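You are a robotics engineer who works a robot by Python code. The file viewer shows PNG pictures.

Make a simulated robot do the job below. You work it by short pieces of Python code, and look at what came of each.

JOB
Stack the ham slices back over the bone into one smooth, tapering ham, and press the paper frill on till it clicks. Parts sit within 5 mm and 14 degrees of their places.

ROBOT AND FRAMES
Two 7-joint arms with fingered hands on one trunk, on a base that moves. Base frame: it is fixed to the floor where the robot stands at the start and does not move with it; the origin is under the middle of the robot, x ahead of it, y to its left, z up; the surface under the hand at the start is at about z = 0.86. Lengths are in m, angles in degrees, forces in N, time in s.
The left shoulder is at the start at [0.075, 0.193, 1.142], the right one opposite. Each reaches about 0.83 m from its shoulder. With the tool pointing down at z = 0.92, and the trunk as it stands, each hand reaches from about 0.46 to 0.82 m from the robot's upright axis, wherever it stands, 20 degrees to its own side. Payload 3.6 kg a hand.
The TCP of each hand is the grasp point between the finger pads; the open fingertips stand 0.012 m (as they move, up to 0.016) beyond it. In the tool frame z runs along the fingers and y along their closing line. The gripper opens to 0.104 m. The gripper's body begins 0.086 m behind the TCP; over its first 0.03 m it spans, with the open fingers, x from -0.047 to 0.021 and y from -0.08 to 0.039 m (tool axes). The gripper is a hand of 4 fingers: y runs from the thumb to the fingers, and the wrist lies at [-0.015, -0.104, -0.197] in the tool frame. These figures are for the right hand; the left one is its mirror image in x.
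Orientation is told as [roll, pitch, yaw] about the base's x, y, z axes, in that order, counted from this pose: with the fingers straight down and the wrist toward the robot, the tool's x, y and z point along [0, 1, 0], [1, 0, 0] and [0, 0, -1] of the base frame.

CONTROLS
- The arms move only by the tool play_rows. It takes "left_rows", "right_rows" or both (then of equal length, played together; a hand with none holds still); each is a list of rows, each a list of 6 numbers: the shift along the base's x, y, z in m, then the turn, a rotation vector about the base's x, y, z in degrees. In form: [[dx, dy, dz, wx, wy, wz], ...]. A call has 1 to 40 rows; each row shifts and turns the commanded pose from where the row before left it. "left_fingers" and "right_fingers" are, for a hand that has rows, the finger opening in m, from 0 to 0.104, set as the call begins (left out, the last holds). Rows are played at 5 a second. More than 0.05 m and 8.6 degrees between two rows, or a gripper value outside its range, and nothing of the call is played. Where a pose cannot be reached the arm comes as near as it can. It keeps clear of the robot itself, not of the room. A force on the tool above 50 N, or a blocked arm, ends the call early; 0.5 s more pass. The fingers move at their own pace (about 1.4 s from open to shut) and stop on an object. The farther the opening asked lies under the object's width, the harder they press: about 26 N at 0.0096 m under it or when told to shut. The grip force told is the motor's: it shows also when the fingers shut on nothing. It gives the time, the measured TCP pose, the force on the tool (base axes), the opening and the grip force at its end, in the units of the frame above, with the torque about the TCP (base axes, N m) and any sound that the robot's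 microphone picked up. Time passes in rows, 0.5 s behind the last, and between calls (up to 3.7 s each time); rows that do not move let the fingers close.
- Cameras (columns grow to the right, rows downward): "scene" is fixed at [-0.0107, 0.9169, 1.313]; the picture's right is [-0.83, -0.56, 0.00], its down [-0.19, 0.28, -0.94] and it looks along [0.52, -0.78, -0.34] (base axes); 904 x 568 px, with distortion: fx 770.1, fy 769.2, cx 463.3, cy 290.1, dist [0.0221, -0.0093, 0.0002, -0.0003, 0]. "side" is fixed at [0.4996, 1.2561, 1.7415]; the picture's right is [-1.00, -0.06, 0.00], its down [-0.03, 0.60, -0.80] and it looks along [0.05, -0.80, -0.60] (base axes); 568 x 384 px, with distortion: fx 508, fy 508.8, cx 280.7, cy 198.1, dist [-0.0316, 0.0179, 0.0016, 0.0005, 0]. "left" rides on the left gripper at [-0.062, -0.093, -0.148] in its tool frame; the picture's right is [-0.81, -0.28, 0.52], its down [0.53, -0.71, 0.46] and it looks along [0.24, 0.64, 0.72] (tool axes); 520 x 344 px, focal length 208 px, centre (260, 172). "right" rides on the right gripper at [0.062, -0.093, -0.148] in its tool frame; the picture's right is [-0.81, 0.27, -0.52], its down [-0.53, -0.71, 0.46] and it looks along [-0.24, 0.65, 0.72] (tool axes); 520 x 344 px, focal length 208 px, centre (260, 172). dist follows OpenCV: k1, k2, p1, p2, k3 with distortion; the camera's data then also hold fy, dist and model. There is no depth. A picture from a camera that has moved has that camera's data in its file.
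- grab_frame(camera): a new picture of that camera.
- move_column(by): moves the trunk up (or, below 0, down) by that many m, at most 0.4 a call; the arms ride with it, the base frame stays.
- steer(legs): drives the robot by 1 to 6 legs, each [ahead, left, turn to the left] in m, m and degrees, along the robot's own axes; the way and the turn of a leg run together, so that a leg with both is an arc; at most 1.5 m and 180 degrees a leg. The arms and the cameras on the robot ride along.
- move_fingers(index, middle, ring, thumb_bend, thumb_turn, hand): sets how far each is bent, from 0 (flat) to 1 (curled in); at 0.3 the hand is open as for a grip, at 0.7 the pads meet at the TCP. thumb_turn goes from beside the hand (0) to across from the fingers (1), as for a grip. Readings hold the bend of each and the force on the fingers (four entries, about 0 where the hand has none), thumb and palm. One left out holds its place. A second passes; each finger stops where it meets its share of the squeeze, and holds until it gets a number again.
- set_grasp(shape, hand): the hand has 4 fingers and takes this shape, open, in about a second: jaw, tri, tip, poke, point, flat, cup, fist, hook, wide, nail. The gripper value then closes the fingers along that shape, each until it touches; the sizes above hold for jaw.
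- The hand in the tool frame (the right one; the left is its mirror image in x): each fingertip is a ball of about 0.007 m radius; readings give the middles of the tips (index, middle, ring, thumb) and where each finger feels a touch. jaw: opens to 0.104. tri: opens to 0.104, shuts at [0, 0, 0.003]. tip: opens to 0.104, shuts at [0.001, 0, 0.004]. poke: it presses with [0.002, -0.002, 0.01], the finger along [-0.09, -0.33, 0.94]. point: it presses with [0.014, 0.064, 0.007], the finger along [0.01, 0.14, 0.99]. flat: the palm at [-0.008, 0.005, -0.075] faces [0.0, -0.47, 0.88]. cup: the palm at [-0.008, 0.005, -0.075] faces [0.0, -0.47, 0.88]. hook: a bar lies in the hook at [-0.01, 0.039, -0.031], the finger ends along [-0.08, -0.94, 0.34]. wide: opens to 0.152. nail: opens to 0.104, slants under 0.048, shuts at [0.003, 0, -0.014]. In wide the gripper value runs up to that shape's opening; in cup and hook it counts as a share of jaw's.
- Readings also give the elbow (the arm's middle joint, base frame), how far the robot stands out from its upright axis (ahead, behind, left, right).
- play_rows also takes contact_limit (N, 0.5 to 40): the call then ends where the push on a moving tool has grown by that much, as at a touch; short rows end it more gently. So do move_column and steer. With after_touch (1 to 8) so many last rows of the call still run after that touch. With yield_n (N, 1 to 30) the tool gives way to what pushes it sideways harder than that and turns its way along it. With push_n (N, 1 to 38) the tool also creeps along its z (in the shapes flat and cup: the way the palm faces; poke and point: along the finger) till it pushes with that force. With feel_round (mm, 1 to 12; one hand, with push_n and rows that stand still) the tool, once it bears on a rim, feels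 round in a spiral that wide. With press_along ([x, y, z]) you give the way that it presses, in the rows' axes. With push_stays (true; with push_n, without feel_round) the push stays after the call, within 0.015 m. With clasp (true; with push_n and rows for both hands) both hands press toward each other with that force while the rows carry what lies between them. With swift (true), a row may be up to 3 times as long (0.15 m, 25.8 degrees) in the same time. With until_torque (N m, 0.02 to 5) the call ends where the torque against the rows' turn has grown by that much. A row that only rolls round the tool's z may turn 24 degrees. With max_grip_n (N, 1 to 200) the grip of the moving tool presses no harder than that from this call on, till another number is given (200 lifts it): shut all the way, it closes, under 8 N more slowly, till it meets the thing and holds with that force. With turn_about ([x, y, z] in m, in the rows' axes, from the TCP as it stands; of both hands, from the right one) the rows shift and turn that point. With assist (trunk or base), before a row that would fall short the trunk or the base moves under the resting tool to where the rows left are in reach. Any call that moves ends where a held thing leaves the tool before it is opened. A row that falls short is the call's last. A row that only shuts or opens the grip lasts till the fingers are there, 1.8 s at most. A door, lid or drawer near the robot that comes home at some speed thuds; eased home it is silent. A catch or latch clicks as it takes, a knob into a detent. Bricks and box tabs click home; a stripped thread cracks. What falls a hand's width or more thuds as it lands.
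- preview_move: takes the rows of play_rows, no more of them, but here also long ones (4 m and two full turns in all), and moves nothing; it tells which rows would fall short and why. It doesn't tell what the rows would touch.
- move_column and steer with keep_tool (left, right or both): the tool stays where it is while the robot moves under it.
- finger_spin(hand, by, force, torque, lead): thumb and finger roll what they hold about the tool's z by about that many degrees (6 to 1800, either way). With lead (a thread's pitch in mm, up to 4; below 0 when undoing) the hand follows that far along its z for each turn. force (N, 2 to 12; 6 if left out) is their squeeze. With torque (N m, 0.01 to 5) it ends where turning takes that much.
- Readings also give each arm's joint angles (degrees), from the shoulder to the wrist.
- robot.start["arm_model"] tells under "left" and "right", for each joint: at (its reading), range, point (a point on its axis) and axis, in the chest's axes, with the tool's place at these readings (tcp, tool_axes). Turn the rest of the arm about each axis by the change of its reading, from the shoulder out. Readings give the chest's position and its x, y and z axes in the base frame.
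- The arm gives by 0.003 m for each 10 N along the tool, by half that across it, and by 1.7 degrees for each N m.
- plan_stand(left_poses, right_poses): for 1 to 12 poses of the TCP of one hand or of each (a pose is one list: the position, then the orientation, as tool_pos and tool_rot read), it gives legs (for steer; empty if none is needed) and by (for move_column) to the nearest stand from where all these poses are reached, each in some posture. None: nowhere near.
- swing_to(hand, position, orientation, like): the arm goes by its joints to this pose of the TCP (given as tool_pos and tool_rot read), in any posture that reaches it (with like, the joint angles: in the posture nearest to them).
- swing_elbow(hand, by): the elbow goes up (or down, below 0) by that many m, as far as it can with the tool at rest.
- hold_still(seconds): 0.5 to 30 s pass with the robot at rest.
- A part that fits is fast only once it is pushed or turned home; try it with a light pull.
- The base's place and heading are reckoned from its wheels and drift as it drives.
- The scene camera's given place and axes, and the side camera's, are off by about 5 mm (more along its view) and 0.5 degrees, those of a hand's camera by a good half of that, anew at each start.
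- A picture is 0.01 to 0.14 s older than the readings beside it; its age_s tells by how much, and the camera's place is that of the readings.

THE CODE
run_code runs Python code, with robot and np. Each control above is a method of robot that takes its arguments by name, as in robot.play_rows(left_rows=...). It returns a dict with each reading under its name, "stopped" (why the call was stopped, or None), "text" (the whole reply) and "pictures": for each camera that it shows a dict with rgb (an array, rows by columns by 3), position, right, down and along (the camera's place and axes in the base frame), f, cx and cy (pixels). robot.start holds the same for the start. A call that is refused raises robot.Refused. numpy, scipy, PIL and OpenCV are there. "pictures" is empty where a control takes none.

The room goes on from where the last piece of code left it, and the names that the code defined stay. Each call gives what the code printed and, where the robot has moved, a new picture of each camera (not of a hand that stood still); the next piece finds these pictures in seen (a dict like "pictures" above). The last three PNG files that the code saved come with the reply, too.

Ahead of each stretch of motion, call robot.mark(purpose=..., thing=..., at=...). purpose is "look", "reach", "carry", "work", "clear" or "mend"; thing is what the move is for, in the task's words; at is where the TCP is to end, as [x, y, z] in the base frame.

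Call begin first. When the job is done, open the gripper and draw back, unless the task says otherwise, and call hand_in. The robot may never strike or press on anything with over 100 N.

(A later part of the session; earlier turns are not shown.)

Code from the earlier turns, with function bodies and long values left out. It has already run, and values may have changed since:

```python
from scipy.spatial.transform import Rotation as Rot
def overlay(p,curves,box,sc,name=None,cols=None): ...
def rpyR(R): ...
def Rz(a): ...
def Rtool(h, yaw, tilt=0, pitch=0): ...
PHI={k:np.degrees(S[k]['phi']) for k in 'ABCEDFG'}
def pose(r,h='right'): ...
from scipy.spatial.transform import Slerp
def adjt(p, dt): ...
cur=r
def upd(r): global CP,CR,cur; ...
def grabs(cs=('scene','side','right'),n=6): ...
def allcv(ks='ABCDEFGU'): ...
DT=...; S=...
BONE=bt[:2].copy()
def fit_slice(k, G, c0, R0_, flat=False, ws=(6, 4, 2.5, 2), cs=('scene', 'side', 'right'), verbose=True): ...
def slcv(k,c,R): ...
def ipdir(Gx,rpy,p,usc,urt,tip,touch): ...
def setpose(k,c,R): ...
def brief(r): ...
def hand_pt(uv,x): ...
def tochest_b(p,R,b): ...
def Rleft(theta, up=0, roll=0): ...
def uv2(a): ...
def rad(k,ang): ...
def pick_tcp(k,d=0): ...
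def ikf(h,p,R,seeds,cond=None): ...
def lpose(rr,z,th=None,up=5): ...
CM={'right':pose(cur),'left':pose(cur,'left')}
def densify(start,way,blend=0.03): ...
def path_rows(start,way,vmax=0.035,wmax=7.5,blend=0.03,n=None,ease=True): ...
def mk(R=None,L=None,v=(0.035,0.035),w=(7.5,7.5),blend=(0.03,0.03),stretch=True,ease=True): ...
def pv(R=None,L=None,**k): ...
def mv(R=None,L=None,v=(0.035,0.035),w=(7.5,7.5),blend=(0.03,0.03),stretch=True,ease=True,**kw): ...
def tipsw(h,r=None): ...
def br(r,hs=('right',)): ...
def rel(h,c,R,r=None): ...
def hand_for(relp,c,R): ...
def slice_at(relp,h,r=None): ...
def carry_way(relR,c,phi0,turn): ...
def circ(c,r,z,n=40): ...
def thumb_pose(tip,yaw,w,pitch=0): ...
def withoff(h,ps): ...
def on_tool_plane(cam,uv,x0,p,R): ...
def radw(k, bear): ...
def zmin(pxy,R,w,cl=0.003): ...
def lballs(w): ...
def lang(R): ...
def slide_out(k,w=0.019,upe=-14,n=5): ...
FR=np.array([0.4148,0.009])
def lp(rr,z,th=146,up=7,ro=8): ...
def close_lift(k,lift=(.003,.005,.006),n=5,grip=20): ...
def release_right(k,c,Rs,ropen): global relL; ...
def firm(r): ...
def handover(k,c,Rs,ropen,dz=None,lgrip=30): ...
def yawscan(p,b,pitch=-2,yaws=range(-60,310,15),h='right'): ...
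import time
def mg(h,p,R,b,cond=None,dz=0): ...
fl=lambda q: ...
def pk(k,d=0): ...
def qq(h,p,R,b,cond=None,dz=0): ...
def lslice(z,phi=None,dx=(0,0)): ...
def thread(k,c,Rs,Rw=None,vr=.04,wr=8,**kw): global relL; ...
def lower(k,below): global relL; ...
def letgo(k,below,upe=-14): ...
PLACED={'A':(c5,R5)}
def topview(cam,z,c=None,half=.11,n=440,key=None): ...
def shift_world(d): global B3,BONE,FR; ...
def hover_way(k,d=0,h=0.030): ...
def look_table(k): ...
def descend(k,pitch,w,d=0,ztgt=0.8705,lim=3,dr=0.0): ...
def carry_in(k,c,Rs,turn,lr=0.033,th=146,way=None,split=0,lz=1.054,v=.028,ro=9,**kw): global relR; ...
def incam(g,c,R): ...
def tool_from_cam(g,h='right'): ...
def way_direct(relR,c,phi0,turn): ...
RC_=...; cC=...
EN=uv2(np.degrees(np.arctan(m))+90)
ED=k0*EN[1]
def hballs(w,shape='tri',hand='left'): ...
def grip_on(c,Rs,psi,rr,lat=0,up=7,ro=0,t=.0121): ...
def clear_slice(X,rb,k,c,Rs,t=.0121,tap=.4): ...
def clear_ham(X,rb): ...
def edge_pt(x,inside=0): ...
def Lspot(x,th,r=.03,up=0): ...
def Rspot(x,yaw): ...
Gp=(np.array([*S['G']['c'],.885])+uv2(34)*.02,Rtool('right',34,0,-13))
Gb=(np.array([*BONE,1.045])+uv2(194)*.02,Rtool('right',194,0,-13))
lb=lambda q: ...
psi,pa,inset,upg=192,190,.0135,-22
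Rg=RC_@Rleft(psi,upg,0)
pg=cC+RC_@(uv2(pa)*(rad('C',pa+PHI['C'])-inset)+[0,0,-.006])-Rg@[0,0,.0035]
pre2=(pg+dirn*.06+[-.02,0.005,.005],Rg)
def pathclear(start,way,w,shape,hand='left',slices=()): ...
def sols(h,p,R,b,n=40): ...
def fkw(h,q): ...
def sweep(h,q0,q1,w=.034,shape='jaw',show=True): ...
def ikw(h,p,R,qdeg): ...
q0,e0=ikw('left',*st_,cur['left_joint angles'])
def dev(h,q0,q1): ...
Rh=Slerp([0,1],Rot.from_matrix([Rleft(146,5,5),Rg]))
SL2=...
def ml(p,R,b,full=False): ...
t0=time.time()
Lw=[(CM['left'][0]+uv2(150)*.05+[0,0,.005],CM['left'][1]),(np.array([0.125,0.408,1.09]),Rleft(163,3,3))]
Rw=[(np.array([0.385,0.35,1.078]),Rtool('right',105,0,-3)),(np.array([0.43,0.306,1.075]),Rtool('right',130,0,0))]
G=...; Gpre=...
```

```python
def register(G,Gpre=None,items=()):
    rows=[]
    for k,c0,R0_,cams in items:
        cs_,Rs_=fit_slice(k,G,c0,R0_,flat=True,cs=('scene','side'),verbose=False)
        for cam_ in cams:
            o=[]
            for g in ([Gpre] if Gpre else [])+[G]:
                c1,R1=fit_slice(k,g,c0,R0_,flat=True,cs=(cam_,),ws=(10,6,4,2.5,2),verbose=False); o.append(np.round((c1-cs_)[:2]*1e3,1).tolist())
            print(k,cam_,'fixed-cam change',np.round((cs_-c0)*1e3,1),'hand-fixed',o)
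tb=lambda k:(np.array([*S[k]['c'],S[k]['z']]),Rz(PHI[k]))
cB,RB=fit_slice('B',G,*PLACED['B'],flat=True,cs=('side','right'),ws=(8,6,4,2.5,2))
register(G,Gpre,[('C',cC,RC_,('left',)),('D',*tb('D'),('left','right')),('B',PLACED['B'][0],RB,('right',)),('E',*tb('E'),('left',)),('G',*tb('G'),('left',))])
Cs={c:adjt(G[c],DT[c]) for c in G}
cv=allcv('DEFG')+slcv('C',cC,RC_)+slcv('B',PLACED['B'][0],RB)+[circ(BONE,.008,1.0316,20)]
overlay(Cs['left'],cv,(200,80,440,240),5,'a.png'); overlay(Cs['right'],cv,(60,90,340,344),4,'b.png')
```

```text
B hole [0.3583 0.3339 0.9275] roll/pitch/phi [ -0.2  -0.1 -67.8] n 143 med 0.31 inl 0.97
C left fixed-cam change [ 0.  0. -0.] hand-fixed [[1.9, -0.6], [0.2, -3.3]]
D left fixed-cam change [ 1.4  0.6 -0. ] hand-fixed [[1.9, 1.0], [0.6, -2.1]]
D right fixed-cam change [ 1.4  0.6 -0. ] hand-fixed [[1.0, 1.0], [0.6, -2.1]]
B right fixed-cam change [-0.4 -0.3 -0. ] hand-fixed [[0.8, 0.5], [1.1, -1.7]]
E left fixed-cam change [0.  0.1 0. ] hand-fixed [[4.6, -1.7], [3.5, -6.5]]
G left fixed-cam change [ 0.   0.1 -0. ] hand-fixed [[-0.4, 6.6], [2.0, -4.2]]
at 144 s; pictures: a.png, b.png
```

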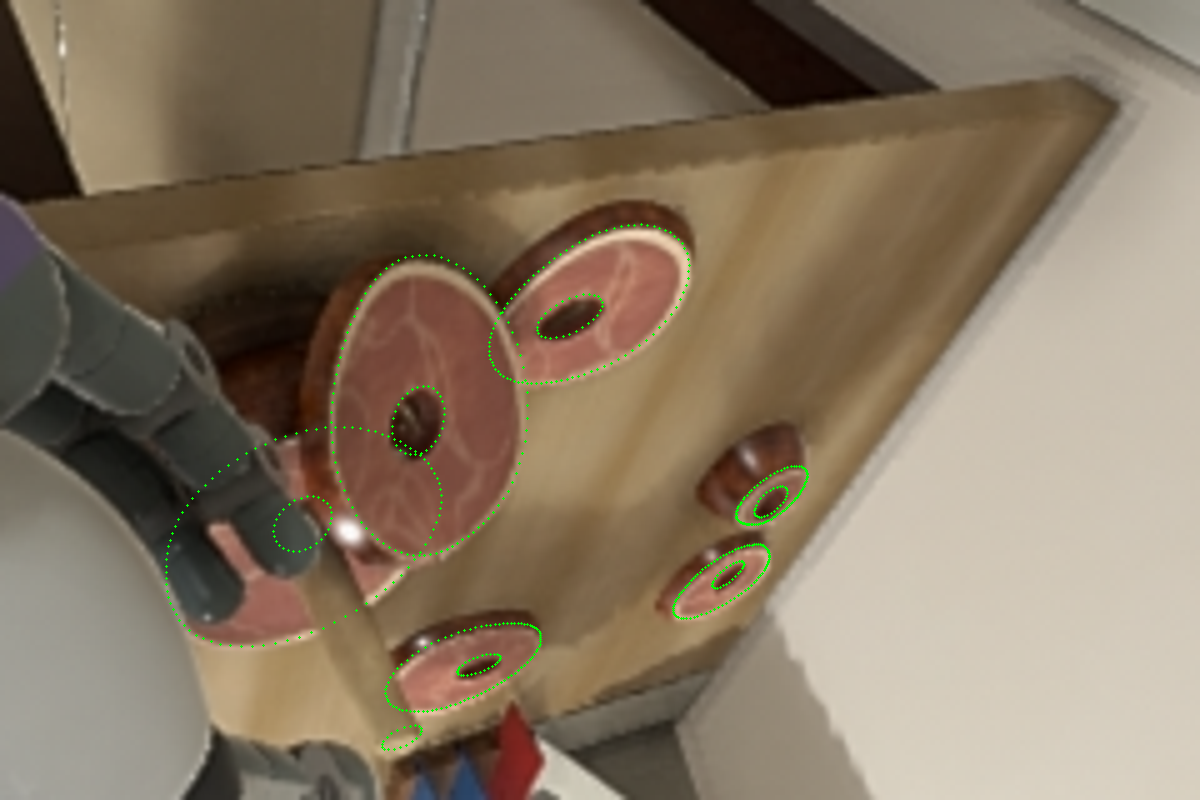

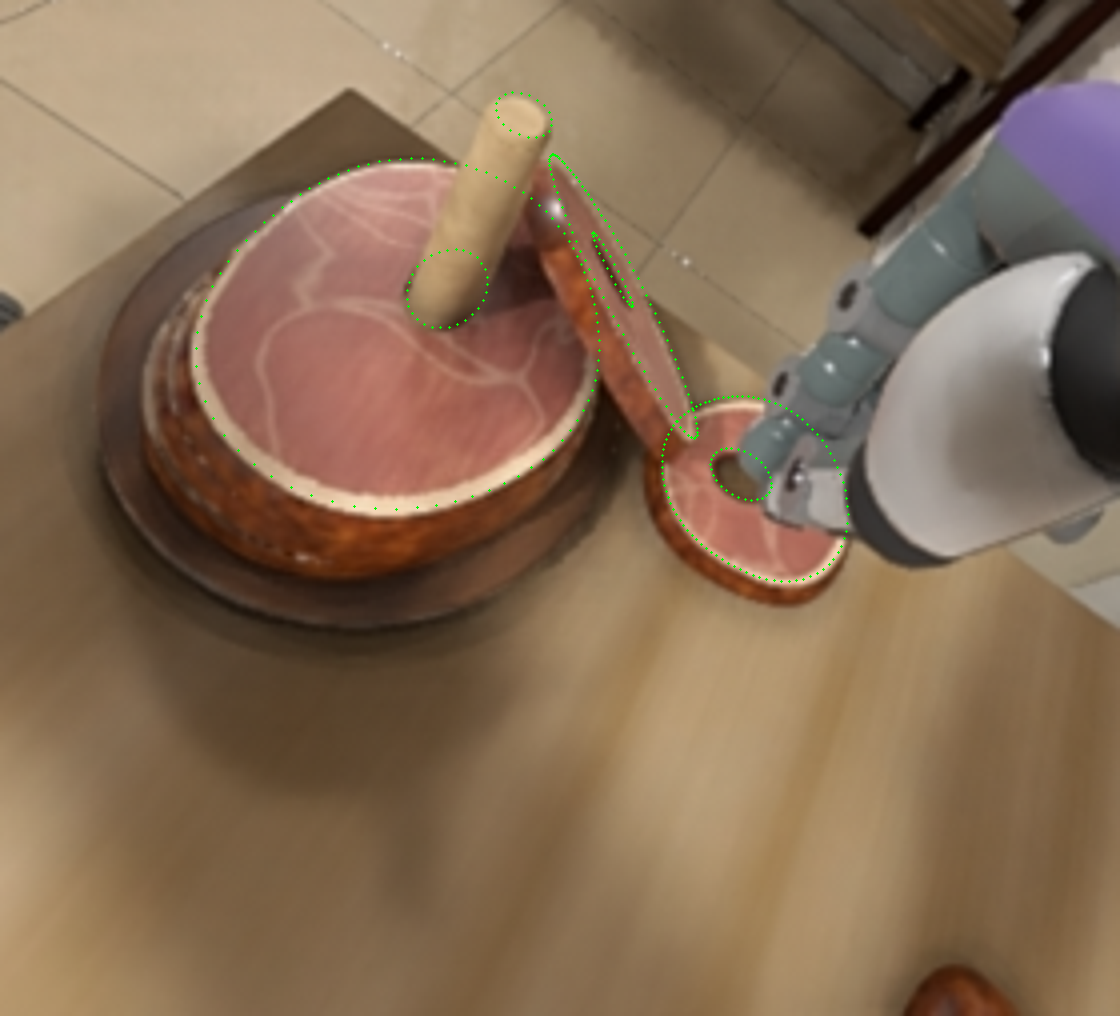

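```python
d=np.array([0.0002,-0.0025]); shift_world(d); ED+=EN[:2]@d
cC,RC_=fit_slice('C',G,cC+np.r_[d,0],RC_,cs=('scene','side','left'))
cD,RD=fit_slice('D',G,*tb('D'),flat=True,cs=('scene','side','left','right')); setpose('D',cD,RD)
Rg=RC_@Rleft(psi,upg,0); pg=cC+RC_@(uv2(pa)*(rad('C',pa+PHI['C'])-inset)+[0,0,-.006])-Rg@[0,0,.0035]
dirn=RC_@uv2(psi-12); pre=(pg+dirn*.032,Rg)
q0=np.radians(cur['left_joint angles']); Rh=Slerp([0,1],Rot.from_matrix([CM['left'][1],Rg]))
for f in (.4,.7,1.0):
  for goal in ([0.24,0.44,1.05],[0.21,0.45,1.05],[0.26,0.43,1.04]):
    for seed in ([136,64,-108,132,-50,35,-46],[100,60,-60,120,-70,80,40],[70,60,-30,120,-90,80,40]):
        q1,e1=ikw('left',np.array(goal),Rh(f).as_matrix(),seed)
        if e1<1e-3 and q1[5]>0: print(f,goal,np.degrees(q1).round(),np.round(dev('left',q0,q1),3),sweep('left',q0,q1,show=False))
```

```text
scene [ 0.0002 -0.0025  0.    ]
side [ 0.0002 -0.0025  0.    ]
C hole [0.3892 0.3943 0.9281] roll/pitch/phi [-42.1  31.1   5.5] n 305 med 0.21 inl 0.98
D hole [0.4989 0.408  0.8712] roll/pitch/phi [-0.  -0.  23.8] n 397 med 0.19 inl 0.96
0.4 [0.24, 0.44, 1.05] [ 160.   77. -117.  142.  -59.   54.    6.] [0.116 1.05 ] {'bone': 112, 'stack': 135, 'board': 157, 'table': 148, 'C': 128}
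0.4 [0.24, 0.44, 1.05] [ 97.  75. -49. 142. -67.  67.  14.] [0.134 1.05 ] {'bone': 125, 'stack': 135, 'board': 157, 'table': 148, 'C': 128}
0.4 [0.24, 0.44, 1.05] [ 74.  63. -21. 142. -72.  82.  19.] [0.157 1.05 ] {'bone': 131, 'stack': 135, 'board': 157, 'table': 148, 'C': 128}
0.4 [0.21, 0.45, 1.05] [ 161.   86. -116.  143.  -57.   61.    2.] [0.119 1.05 ] {'bone': 142, 'stack': 157, 'board': 174, 'table': 153, 'C': 153}
0.4 [0.21, 0.45, 1.05] [ 95.  85. -48. 143. -60.  66.   5.] [0.126 1.05 ] {'bone': 147, 'stack': 157, 'board': 174, 'table': 153, 'C': 155}
0.4 [0.21, 0.45, 1.05] [ 64.  76. -12. 143. -64.  75.  11.] [0.144 1.05 ] {'bone': 153, 'stack': 157, 'board': 174, 'table': 153, 'C': 155}
0.4 [0.26, 0.43, 1.04] [ 159.   72. -120.  142.  -62.   48.    9.] [0.114 1.04 ] {'bone': 86, 'stack': 113, 'board': 138, 'table': 136, 'C': 104}
0.4 [0.26, 0.43, 1.04] [ 97.  70. -52. 142. -72.  67.  19.] [0.13 1.04] {'bone': 104, 'stack': 113, 'board': 138, 'table': 136, 'C': 104}
0.4 [0.26, 0.43, 1.04] [ 76.  58. -25. 142. -77.  83.  23.] [0.152 1.04 ] {'bone': 110, 'stack': 113, 'board': 138, 'table': 136, 'C': 104}
0.7 [0.24, 0.44, 1.05] [ 167.   64. -119.  136.  -49.   60.   31.] [0.158 1.05 ] {'bone': 103, 'stack': 135, 'board': 164, 'table': 161, 'C': 130}
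0.7 [0.24, 0.44, 1.05] [108.  63. -54. 136. -63.  83.  47.] [0.177 1.05 ] {'bone': 123, 'stack': 138, 'board': 164, 'table': 161, 'C': 133}
0.7 [0.24, 0.44, 1.05] [ 89.  51. -30. 136. -68.  98.  54.] [0.201 1.05 ] {'bone': 128, 'stack': 138, 'board': 164, 'table': 161, 'C': 133}
0.7 [0.21, 0.45, 1.05] [ 167.   72. -118.  138.  -50.   67.   30.] [0.15 1.05] {'bone': 131, 'stack': 154, 'board': 179, 'table': 164, 'C': 154}
0.7 [0.21, 0.45, 1.05] [107.  70. -51. 138. -59.  83.  42.] [0.175 1.05 ] {'bone': 149, 'stack': 158, 'board': 179, 'table': 164, 'C': 159}
0.7 [0.21, 0.45, 1.05] [ 86.  59. -25. 138. -63.  97.  50.] [0.201 1.05 ] {'bone': 156, 'stack': 158, 'board': 179, 'table': 164, 'C': 159}
0.7 [0.26, 0.43, 1.04] [ 165.   59. -121.  135.  -50.   55.   33.] [0.16 1.04] {'bone': 79, 'stack': 116, 'board': 146, 'table': 150, 'C': 110}
0.7 [0.26, 0.43, 1.04] [108.  58. -56. 135. -67.  82.  50.] [0.171 1.04 ] {'bone': 101, 'stack': 116, 'board': 146, 'table': 150, 'C': 110}
0.7 [0.26, 0.43, 1.04] [ 90.  46. -33. 135. -72.  98.  56.] [0.194 1.04 ] {'bone': 105, 'stack': 116, 'board': 146, 'table': 150, 'C': 110}
1.0 [0.24, 0.44, 1.05] [ 167.   52. -122.  125.  -36.   67.   48.] [0.186 1.05 ] {'bone': 92, 'stack': 138, 'board': 169, 'table': 171, 'C': 128}
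1.0 [0.24, 0.44, 1.05] [114.  53. -59. 125. -56.  92.  72.] [0.208 1.05 ] {'bone': 117, 'stack': 138, 'board': 170, 'table': 171, 'C': 130}
1.0 [0.24, 0.44, 1.05] [ 97.  42. -36. 125. -62. 107.  81.] [0.233 1.05 ] {'bone': 121, 'stack': 138, 'board': 170, 'table': 171, 'C': 130}
1.0 [0.21, 0.45, 1.05] [ 168.   59. -122.  128.  -38.   72.   49.] [0.175 1.05 ] {'bone': 119, 'stack': 154, 'board': 183, 'table': 173, 'C': 149}
1.0 [0.21, 0.45, 1.05] [113.  59. -57. 128. -53.  93.  70.] [0.206 1.05 ] {'bone': 143, 'stack': 156, 'board': 183, 'table': 173, 'C': 154}
1.0 [0.21, 0.45, 1.05] [ 95.  48. -33. 128. -58. 106.  79.] [0.232 1.05 ] {'bone': 151, 'stack': 156, 'board': 183, 'table': 173, 'C': 154}
1.0 [0.26, 0.43, 1.04] [ 166.   47. -123.  124.  -35.   63.   48.] [0.19 1.04] {'bone': 69, 'stack': 118, 'board': 152, 'table': 160, 'C': 108}
1.0 [0.26, 0.43, 1.04] [113.  49. -61. 124. -59.  90.  74.] [0.204 1.04 ] {'bone': 94, 'stack': 118, 'board': 152, 'table': 160, 'C': 108}
1.0 [0.26, 0.43, 1.04] [ 96.  38. -38. 124. -66. 106.  82.] [0.227 1.04 ] {'bone': 98, 'stack': 118, 'board': 152, 'table': 160, 'C': 108}
at 144 s; pictures: none, as the robot has not moved
```

```python
goal=np.array([0.24,0.44,1.05]); Rs_=Rh(.7).as_matrix()
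q1,e1=ikw('left',goal,Rs_,[120,65,-67,136,-60,77,43]); print(np.degrees(q1).round(),dev('left',q0,q1),sweep('left',q0,q1,show=False))
robot.mark(purpose='mend',thing='third ham slice (fallen; reach for it)',at=[float(v) for v in goal])
try:
    r=upd(robot.swing_to(hand='left',position=[float(v) for v in goal],orientation=[float(v) for v in rpyR(Rs_)],like=[float(v) for v in np.degrees(q1)])); br(r,('left','right'))
    CM['left']=(goal,Rs_)
except robot.Refused as e: print('refused',e)
```

```text
[120.  66. -67. 136. -60.  77.  44.] (np.float64(0.16849266032119914), np.float64(1.0499992312520048)) {'bone': 119, 'stack': 138, 'board': 164, 'table': 161, 'C': 133}
t 150.5 stopped None
L [0.24, 0.4385, 1.0498] [40.5, 41.5, -138.0] F [-0.2, -0.3, -0.6]  T [0.03, -0.02, 0.02]
  w 0.0344 grip 0.1 ff [0.0, 0.0, 0.0, 0.0, 0.0, 0.0] tips [[-6.3, 24.7, 4.5], [10.9, 23.6, 3.3], [27.0, 25.0, 0.1], [-0.4, -25.0, 4.0]]
  tip z [1.0278 1.0376 1.0463 1.0639] elbow [-0.1347, 0.5517, 1.3104] q [7.8, 125.4, 35.3, 135.2, -35.7, 50.5, 17.4]
R [0.4778, 0.2855, 1.0772] [0.0, -0.2, 108.0] F [0.0, 0.0, 0.0]  T [0.0, 0.01, 0.0]
  w 0.0001 grip 16.5 ff [0.1, 0.0, 0.0, 0.0, 0.0, 0.0] tips [[7.9, 4.2, 4.4], [-8.4, 3.0, 3.6], [-25.4, -5.1, -65.0], [0.1, -2.0, 1.8]]
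  tip z [1.0728 1.0736 1.1422 1.0754] elbow [0.5172, -0.0879, 1.1877] q [143.6, 70.8, -90.6, 118.7, 116.2, -68.8, -14.1]
at 151 s; pictures: scene, left, side
```

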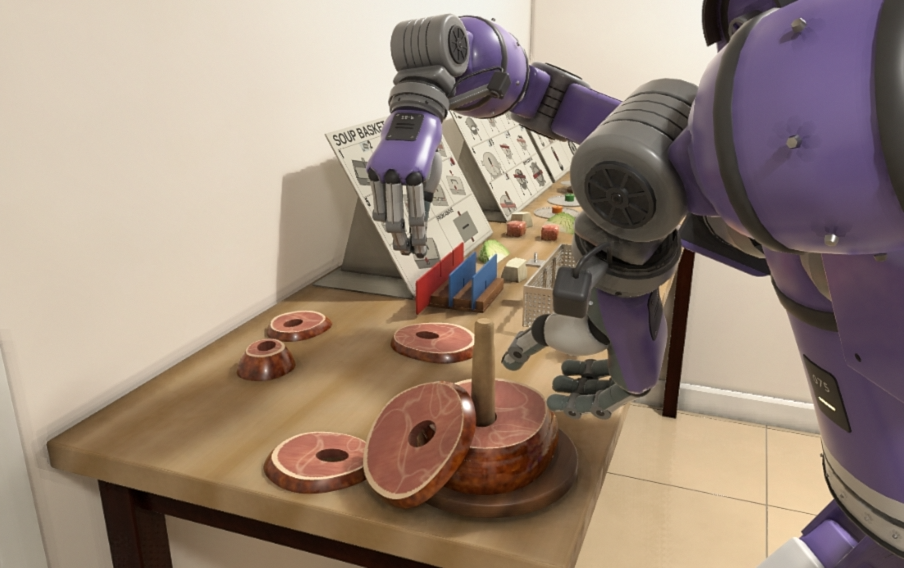

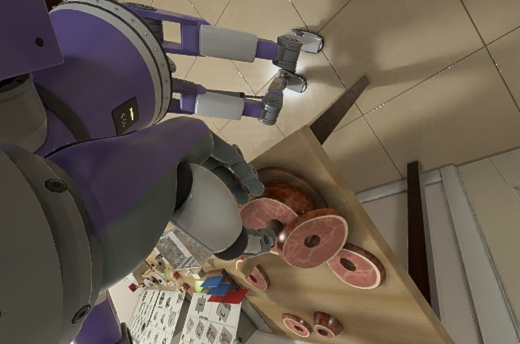

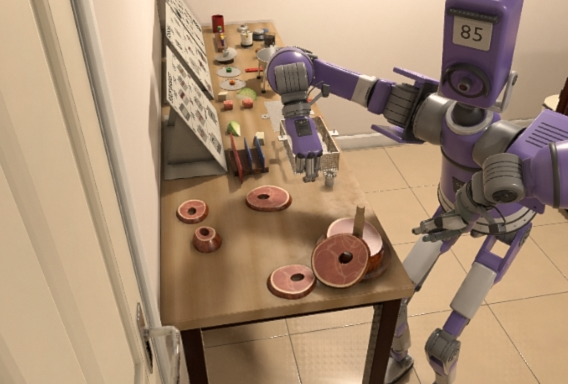

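```python
print(cur['text'][-400:])
pv(L=[(pg+dirn*.06+[-.02,0.005,.005],Rg),pre,(pg,Rg)],v=(.035,.025),w=(7,7.5),blend=(.03,.02))
pv(L=[(np.array([0.30,0.52,1.0]),Rleft(140,-10)),(np.array([0.45,0.58,.9]),Rleft(145,0)),Lspot(.62,145)],v=(.035,.04),w=(7,7.5),blend=(.03,.02))
q0=np.radians(cur['left_joint angles'])
for f in (.85,1.0):
  for goal in ([0.26,0.41,1.02],[0.28,0.40,1.01],[0.24,0.44,1.05]):
    for seed in ([136,64,-108,132,-50,35,-46],[100,60,-60,120,-70,80,40],[70,60,-30,120,-90,80,40]):
        q1,e1=ikw('left',np.array(goal),Rh(f).as_matrix(),seed)
        if e1<1e-3 and q1[5]>0: print(f,goal,np.degrees(q1).round(),np.round(dev('left',q0,q1),3),sweep('left',q0,q1,show=False))
```

```text
065], [0.0001, -0.002, 0.0018]]
right_joint angles: [143.6, 70.8, -90.6, 118.7, 116.2, -68.8, -14.1]
right_elbow: [0.5172, -0.0879, 1.1877]
trunk travel left (down, up): [-0.373, 0.163]
robot x, y, heading: [0.0467, 0.1199, 44.2]
stands out: [0.481, 0.267, 0.512, 0.544]
chest position: [0.0881, 0.1594, 1.1504]
chest axes: [[0.6178, 0.6038, -0.5038], [-0.699, 0.7151, 0.0], [0.3602, 0.3522, 0.8638]]
rows 8 | ['every row is in reach']
rows 18 | ['left hand would fall short: row 15, 16, 17, 18 (row 15: joint 1, 2 at its end (1 is at the shoulder); short by 0.017 m and 0.0 degrees; another posture of the arm reaches the last pose; with assist the robot looks for a place from which the rows are in reach)']
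0.85 [0.26, 0.41, 1.02] [ 165.   51. -123.  134.  -46.   53.   45.] [0.094 1.02 ] {'bone': 76, 'stack': 94, 'board': 126, 'table': 136, 'C': 96}
0.85 [0.26, 0.41, 1.02] [109.  52. -60. 134. -67.  84.  66.] [0.095 1.02 ] {'bone': 92, 'stack': 95, 'board': 126, 'table': 136, 'C': 98}
0.85 [0.26, 0.41, 1.02] [ 91.  41. -38. 134. -73. 100.  72.] [0.096 1.015] {'bone': 92, 'stack': 95, 'board': 126, 'table': 134, 'C': 98}
0.85 [0.28, 0.4, 1.01] [ 163.   46. -123.  132.  -46.   49.   46.] [0.093 1.01 ] {'bone': 55, 'stack': 74, 'board': 112, 'table': 126, 'C': 75}
0.85 [0.28, 0.4, 1.01] [109.  47. -62. 132. -70.  83.  68.] [0.097 1.01 ] {'bone': 70, 'stack': 74, 'board': 112, 'table': 126, 'C': 75}
0.85 [0.28, 0.4, 1.01] [ 91.  37. -41. 132. -77. 100.  73.] [0.1   1.004] {'bone': 70, 'stack': 74, 'board': 112, 'table': 123, 'C': 75}
0.85 [0.24, 0.44, 1.05] [ 167.   58. -121.  131.  -43.   64.   41.] [0.103 1.05 ] {'bone': 112, 'stack': 136, 'board': 166, 'table': 164, 'C': 130}
0.85 [0.24, 0.44, 1.05] [112.  57. -56. 131. -59.  88.  61.] [0.101 1.05 ] {'bone': 125, 'stack': 138, 'board': 167, 'table': 164, 'C': 132}
0.85 [0.24, 0.44, 1.05] [ 94.  46. -33. 131. -65. 103.  69.] [0.1   1.044] {'bone': 125, 'stack': 138, 'board': 167, 'table': 164, 'C': 132}
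1.0 [0.26, 0.41, 1.02] [ 165.   46. -124.  128.  -38.   57.   51.] [0.095 1.02 ] {'bone': 71, 'stack': 96, 'board': 130, 'table': 140, 'C': 92}
1.0 [0.26, 0.41, 1.02] [111.  48. -62. 128. -62.  87.  77.] [0.101 1.02 ] {'bone': 88, 'stack': 96, 'board': 130, 'table': 140, 'C': 95}
1.0 [0.26, 0.41, 1.02] [ 93.  37. -40. 128. -69. 104.  85.] [0.103 1.015] {'bone': 88, 'stack': 96, 'board': 130, 'table': 137, 'C': 95}
1.0 [0.28, 0.4, 1.01] [ 163.   41. -124.  126.  -37.   54.   51.] [0.095 1.01 ] {'bone': 50, 'stack': 77, 'board': 115, 'table': 130, 'C': 71}
1.0 [0.28, 0.4, 1.01] [111.  44. -64. 126. -65.  86.  78.] [0.103 1.01 ] {'bone': 65, 'stack': 77, 'board': 115, 'table': 130, 'C': 74}
1.0 [0.28, 0.4, 1.01] [ 93.  33. -42. 126. -73. 103.  85.] [0.106 1.004] {'bone': 65, 'stack': 77, 'board': 115, 'table': 126, 'C': 74}
1.0 [0.24, 0.44, 1.05] [ 167.   52. -122.  125.  -36.   67.   49.] [0.104 1.05 ] {'bone': 105, 'stack': 135, 'board': 167, 'table': 164, 'C': 129}
1.0 [0.24, 0.44, 1.05] [114.  53. -59. 125. -56.  92.  73.] [0.107 1.05 ] {'bone': 121, 'stack': 138, 'board': 167, 'table': 164, 'C': 130}
1.0 [0.24, 0.44, 1.05] [ 97.  42. -36. 125. -62. 107.  81.] [0.107 1.042] {'bone': 121, 'stack': 138, 'board': 167, 'table': 164, 'C': 130}
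at 154 s; pictures: scene, side
```

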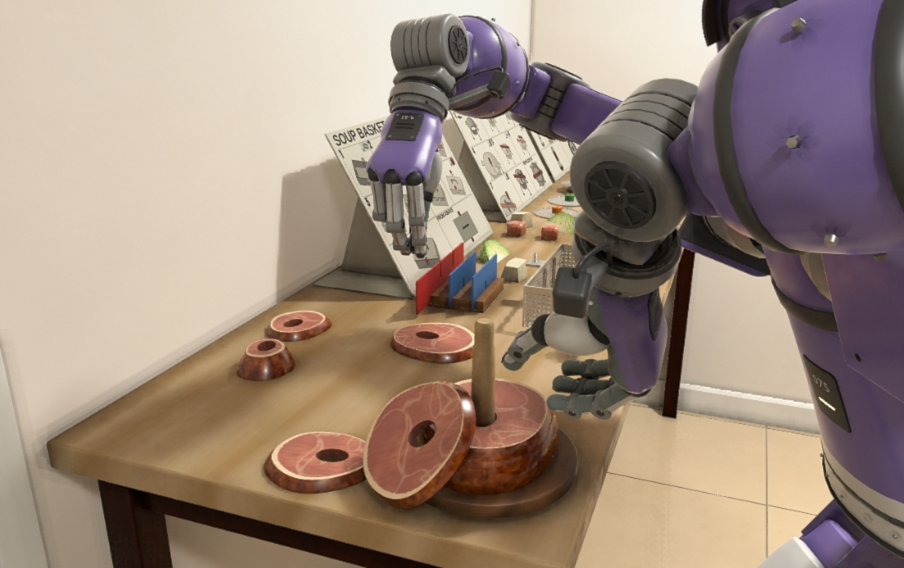

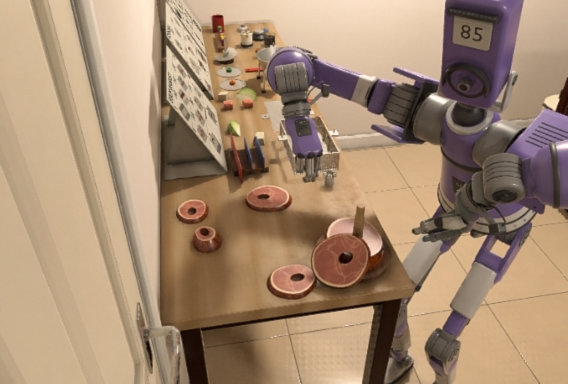

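```python
goal=np.array([0.262,0.408,1.02])
q1,e1=ikw('left',goal,Rg,[125,48,-80,128,-55,78,68]); print(np.degrees(q1).round(),dev('left',q0,q1),sweep('left',q0,q1,show=False))
robot.mark(purpose='mend',thing='third ham slice (fallen; reach for it)',at=[float(v) for v in goal])
try:
    r=upd(robot.swing_to(hand='left',position=[float(v) for v in goal],orientation=[float(v) for v in rpyR(Rg)],like=[float(v) for v in np.degrees(q1)])); br(r,('left',))
    CM['left']=(goal,Rg)
except robot.Refused as e: print('refused',e)
```

```text
[127.  51. -80. 128. -57.  77.  72.] (np.float64(0.10046755405662307), np.float64(1.020000326262608)) {'bone': 85, 'stack': 95, 'board': 129, 'table': 140, 'C': 94}
t 158.9 stopped None
L [0.2623, 0.4075, 1.02] [29.4, 20.9, -127.9] F [0.2, -0.3, 0.2]  T [0.01, 0.0, 0.01]
  w 0.0344 grip 0.1 ff [0.0, 0.0, 0.1, 0.0, 0.0, 0.0] tips [[-6.3, 24.7, 4.5], [10.9, 23.6, 3.3], [27.0, 25.0, 0.1], [-0.4, -25.0, 4.0]]
  tip z [1.0046 1.0139 1.0234 1.0255] elbow [-0.0338, 0.6203, 1.1717] q [127.6, 50.6, -81.0, 127.4, -56.5, 76.6, 70.5]
at 159 s; pictures: scene, left, side
```

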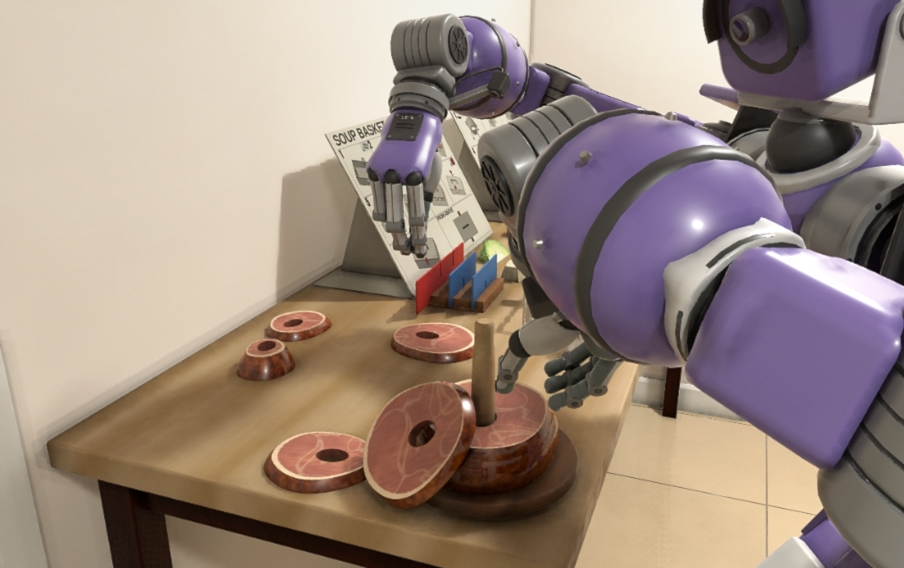

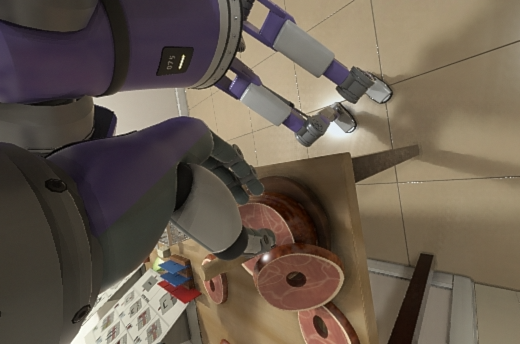

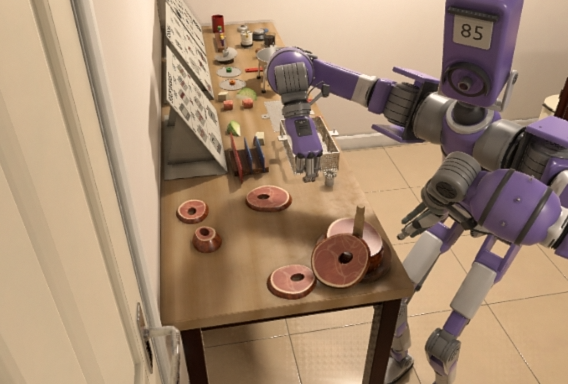

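```python
def pathclear(start,way,w,shape,hand='left',slices=()):
    P_,RR_=densify(start,way,0.02); hb=hballs(w,shape,hand); out={}
    for p,R in list(zip(P_,RR_))[::max(1,len(P_)//40)]+[(P_[-1],RR_[-1])]:
        X=p+hb[:,:3]@R.as_matrix().T; o=clear_ham(X,hb[:,3])
        for k,c,Rs in slices: o[k]=clear_slice(X,hb[:,3],k,c,Rs,t=S[k].get('t',.0121))
        for k in o: out[k]=min(out.get(k,999),round(float(o[k])*1e3,1))
    return out
Lw=[(pg+dirn*.065+[-.008,0.002,.004],Rg),pre]
print('open here',pathclear(CM['left'],[(CM['left'][0]+[0,0,1e-3],Rg)],.104,'tri',slices=[('C',cC,RC_)]))
print('w.06 first leg',pathclear(CM['left'],Lw[:1],.07,'tri',slices=[('C',cC,RC_)]),'w.024',pathclear(CM['left'],Lw,.024,'tri',slices=[('C',cC,RC_)]))
Rw=[(np.array([0.478,0.288,0.96]),Rtool('right',112,0,0))]
print(pathclear(CM['right'],Rw,.02,'tri','right',slices=[('C',cC,RC_)]))
if pv(R=Rw,L=Lw,v=(.02,.012),w=(7,7),blend=(.03,.02)):
    r=upd(robot.set_grasp(shape='tri',hand='left'))
    robot.mark(purpose='mend',thing='third ham slice (fallen; reach for it)',at=[float(v) for v in pre[0]])
    r=mv(R=Rw,L=Lw,v=(.02,.012),w=(7,7),blend=(.03,.02),left_fingers=.024,right_fingers=.02); br(r,('left','right'))
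    G=grabs(('scene','side','left','right'),4)
    fit_slice('C',G,cC,RC_,cs=('left',)); fit_slice('C',G,cC,RC_,flat=True,cs=('left',)); fit_slice('C',G,cC,RC_,cs=('scene','side'))
    Cs={c:adjt(G[c],DT[c]) for c in G}; tp=[x[None] for x in tipsw('left')]
    overlay(Cs['left'],slcv('C',cC,RC_)+tp,(160,100,400,344),4,'a.png'); overlay(Cs['scene'],slcv('C',cC,RC_)+tp,(380,300,600,500),5,'b.png'); overlay(Cs['right'],slcv('C',cC,RC_)+tp,(0,0,300,260),4,'c.png')
```

```text
open here {'bone': 106.1, 'stack': 92.0, 'board': 118.3, 'table': 125.7, 'C': 105.2}
w.06 first leg {'bone': 64.9, 'stack': 47.6, 'board': 85.1, 'table': 101.0, 'C': 49.2} w.024 {'bone': 23.3, 'stack': 19.6, 'board': 72.1, 'table': 88.1, 'C': 9.2}
{'bone': 72.3, 'stack': 39.1, 'board': 74.0, 'table': 90.0, 'C': 40.2}
rows 9 | ['every row is in reach']
t 165.2 stopped None
L [0.3265, 0.3799, 0.9668] [28.8, 20.9, -128.2] F [-0.4, -0.8, -0.5]  T [-0.03, 0.02, 0.03]
  w 0.0238 grip 0.0 ff [0.0, 0.1, 0.0, 0.0, 0.1, 0.1] tips [[-7.9, 19.1, 4.1], [8.8, 18.9, 4.0], [25.5, -6.7, -54.7], [-0.1, -19.6, 2.6]]
  tip z [0.9531 0.9607 1.0254 0.9716] elbow [0.0386, 0.6144, 1.1602] q [123.3, 37.2, -87.8, 119.9, -66.2, 69.4, 72.9]
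R [0.4785, 0.2906, 0.9604] [0.1, 0.0, 111.8] F [0.6, -0.4, 0.1]  T [-0.02, -0.04, 0.03]
  w 0.0191 grip 0.0 ff [0.0, 0.1, 0.0, 0.0, 0.0, 0.1] tips [[8.3, 17.3, 3.0], [-8.8, 16.6, 4.0], [-25.8, -7.2, -55.4], [-0.1, -17.9, 4.0]]
  tip z [0.9574 0.9564 1.0158 0.9564] elbow [0.5202, -0.0897, 1.1583] q [128.4, 72.8, -96.5, 122.4, 106.2, -55.2, -22.2]
C hole [0.3889 0.3963 0.9284] roll/pitch/phi [-42.2  31.5   6.4] n 90 med 0.2 inl 0.99
C hole [0.389  0.3962 0.9281] roll/pitch/phi [-42.1  31.1   6.2] n 92 med 0.21 inl 1.0
C hole [0.3892 0.3943 0.9281] roll/pitch/phi [-41.8  31.4   5.7] n 178 med 0.18 inl 0.97
at 165 s; pictures: scene, right, left, side, a.png, b.png, c.png
```

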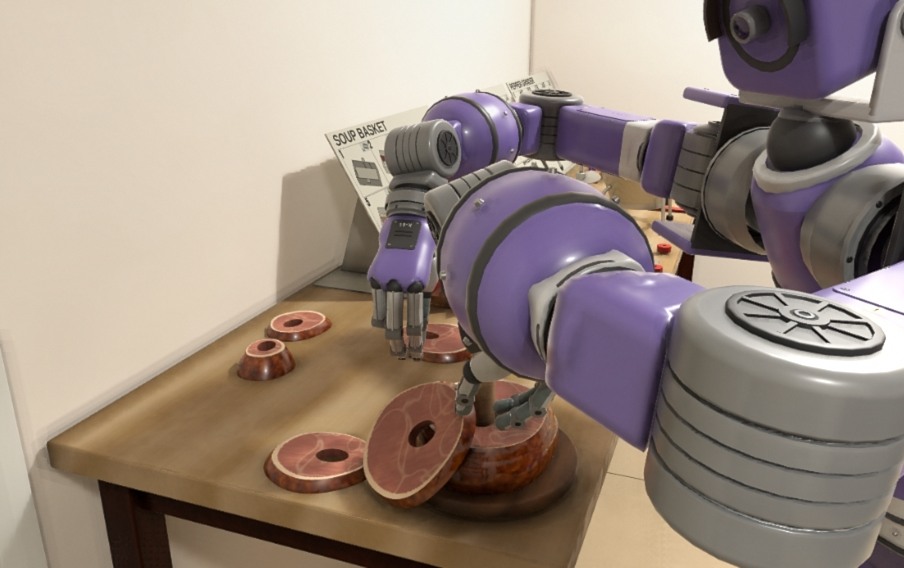

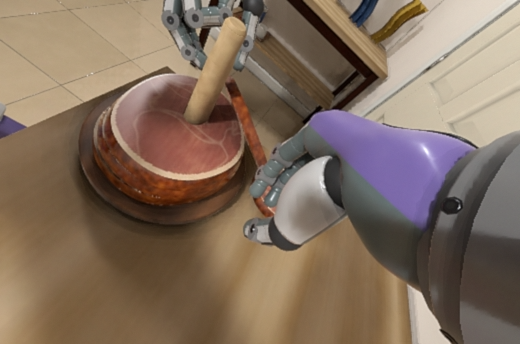

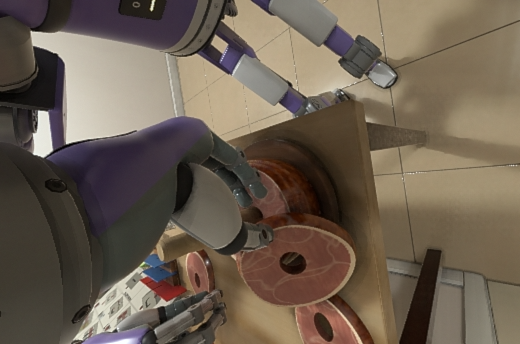

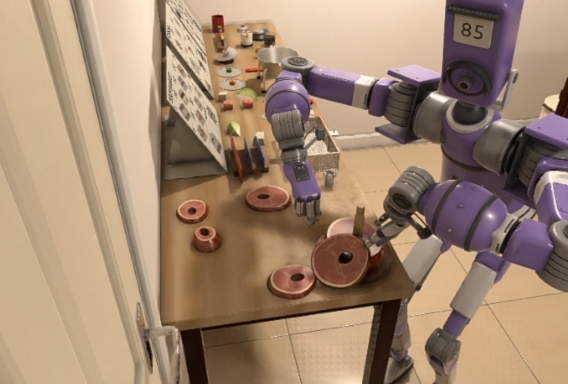

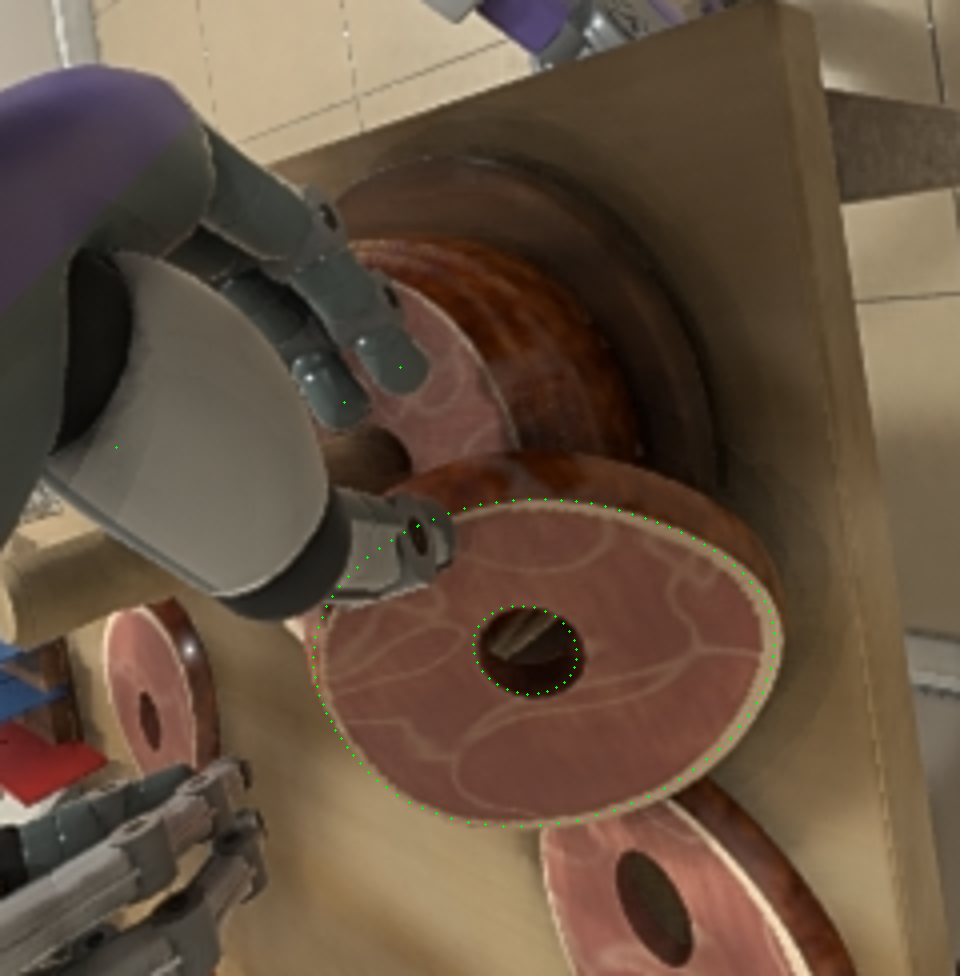

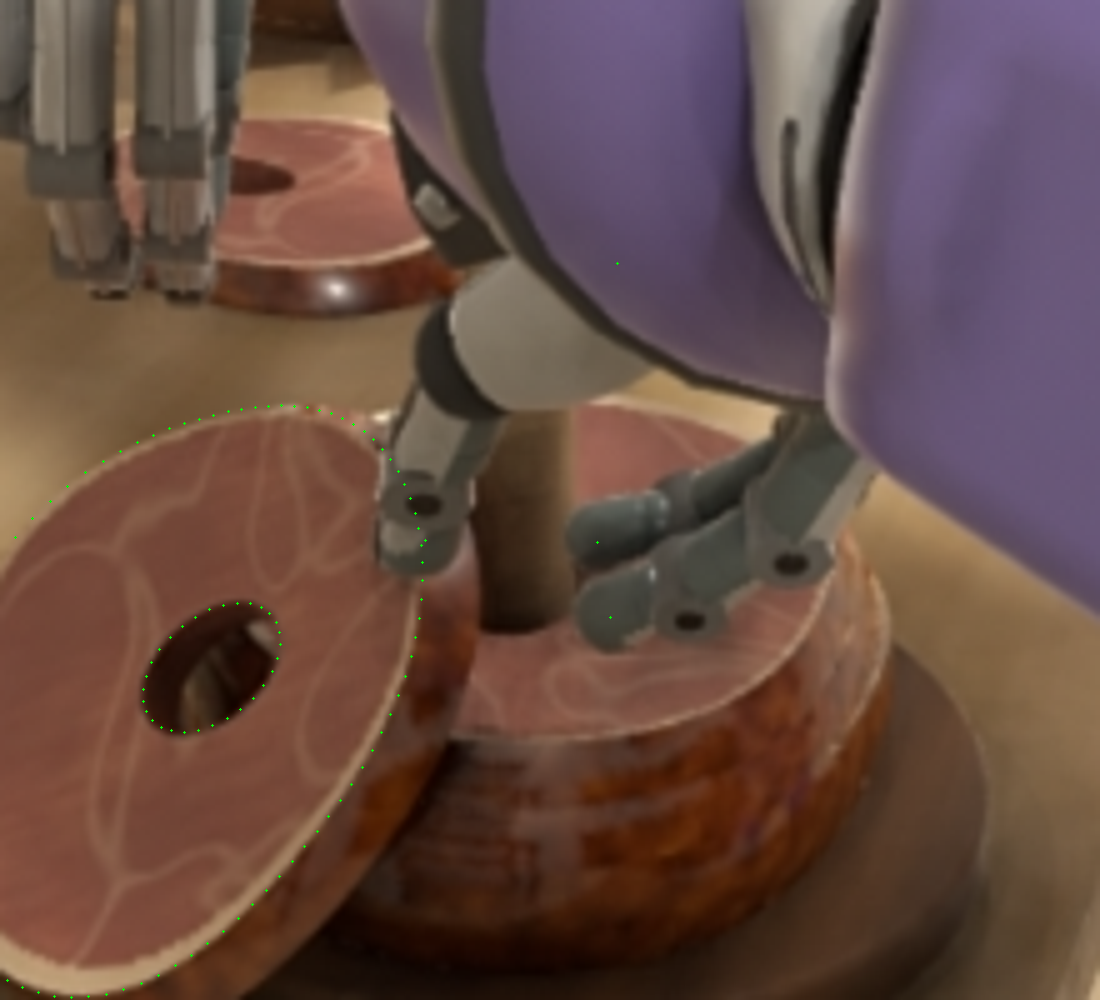

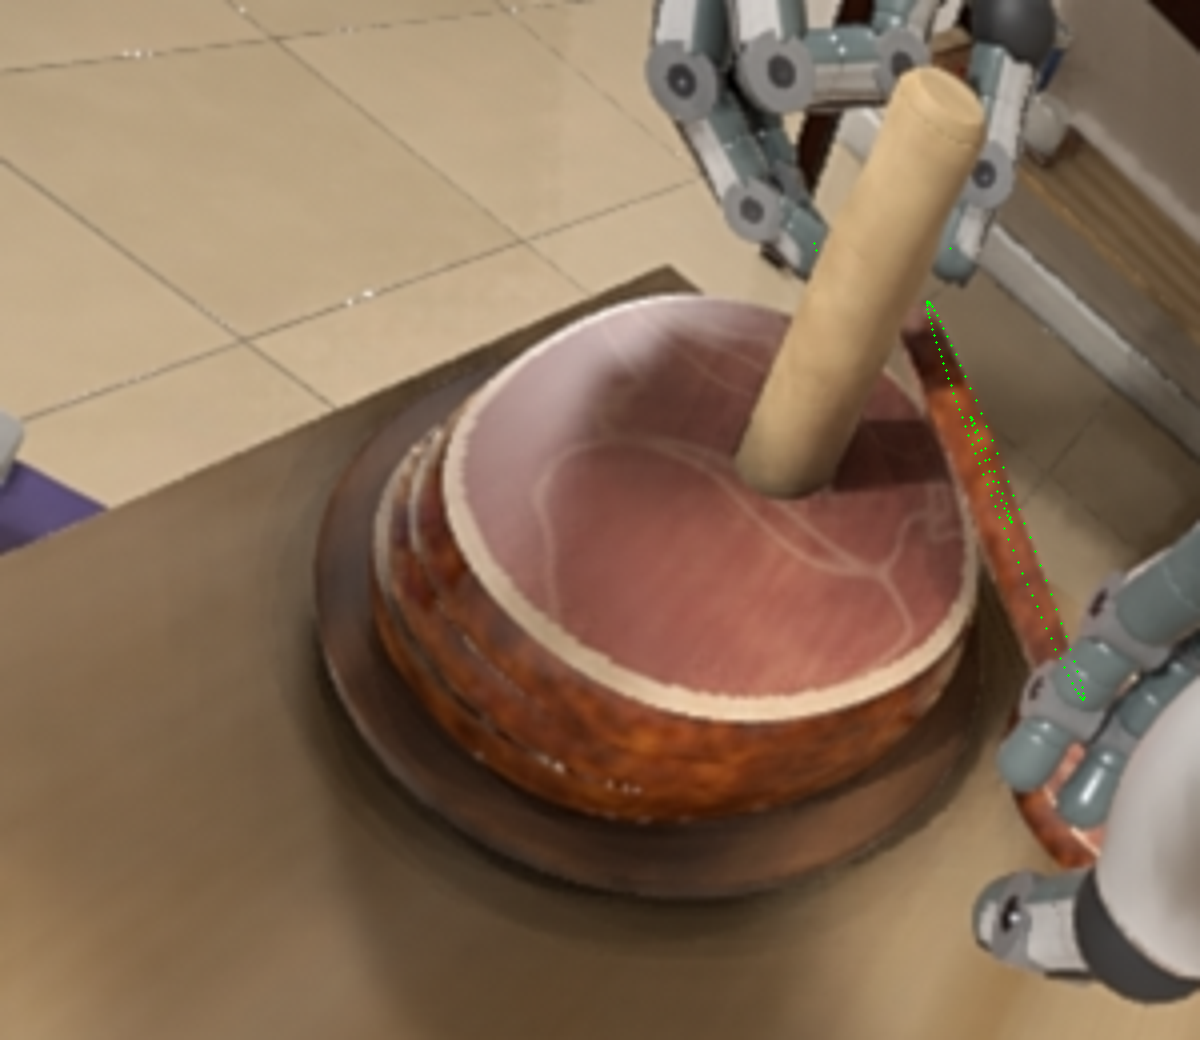

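```python
pg2=pg+[-.0002,.0016,0]
Lw=withoff('left',[(pg2+dirn*.02,Rg),(pg2,Rg)])
robot.mark(purpose='mend',thing='third ham slice (fallen; grip it)',at=[float(v) for v in pg2])
r=mv(L=Lw,v=(.02,.008),w=(7,7),blend=(.03,.004),contact_limit=4); br(r,('left',))
if not r['stopped']:
    out_=uv2(66)
    rows=[[0]*6]*2+[list(out_*.0015)+[0,0,0]]*3+[[0]*6]
    r=upd(robot.play_rows(left_rows=[[float(x) for x in q] for q in rows],left_fingers=0.0,max_grip_n=30)); CM['left']=(CM['left'][0]+out_*.0045,CM['left'][1]); br(r,('left',))
    G=grabs(('scene','side','left','right'),3)
    c6,R6=fit_slice('C',G,cC,RC_,cs=('scene','side','left'),ws=(10,6,4,2.5,2))
    Cs={c:adjt(G[c],DT[c]) for c in G}; overlay(Cs['left'],slcv('C',c6,R6),(160,100,400,344),4,'a.png'); overlay(Cs['right'],slcv('C',c6,R6),(100,0,300,230),4,'c.png')
```

```text
t 166.9 stopped None
L [0.3536, 0.3835, 0.953] [29.3, 20.7, -127.4] F [0.5, -0.5, -0.5]  T [0.01, -0.02, 0.03]
  w 0.0238 grip 0.0 ff [0.0, 0.0, 0.0, 0.0, 0.0, 0.0] tips [[-7.9, 19.1, 4.1], [8.8, 18.9, 4.0], [25.5, -6.7, -54.7], [-0.1, -19.6, 2.6]]
  tip z [0.9393 0.9471 1.0117 0.9578] elbow [0.0574, 0.6053, 1.1479] q [121.2, 33.6, -88.7, 114.1, -67.8, 68.7, 70.5]
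t 169.0 stopped None
L [0.3556, 0.3884, 0.9541] [29.5, 20.7, -127.4] F [-1.6, -0.5, 2.3]  T [0.03, -0.03, -0.02]
  w 0.0069 grip 26.3 ff [12.0, 12.2, 0.0, 0.0, 24.5, 0.0] tips [[-9.5, 9.4, 4.7], [10.2, 11.2, 3.1], [24.7, -5.9, -65.6], [1.9, -10.0, 1.5]]
  touch [[-9.2, 5.7, 3.0], [10.5, 9.0, 2.1], None, [0.5, -6.2, 3.7]]
  tip z [0.9426 0.9523 1.021  0.9573] elbow [0.0572, 0.6089, 1.1505] q [121.1, 33.8, -88.5, 113.4, -67.6, 69.2, 69.7]
C hole [0.3909 0.3968 0.9292] roll/pitch/phi [-39.   33.9   1.9] n 222 med 0.29 inl 0.91
at 169 s; pictures: scene, left, side, a.png, c.png
```

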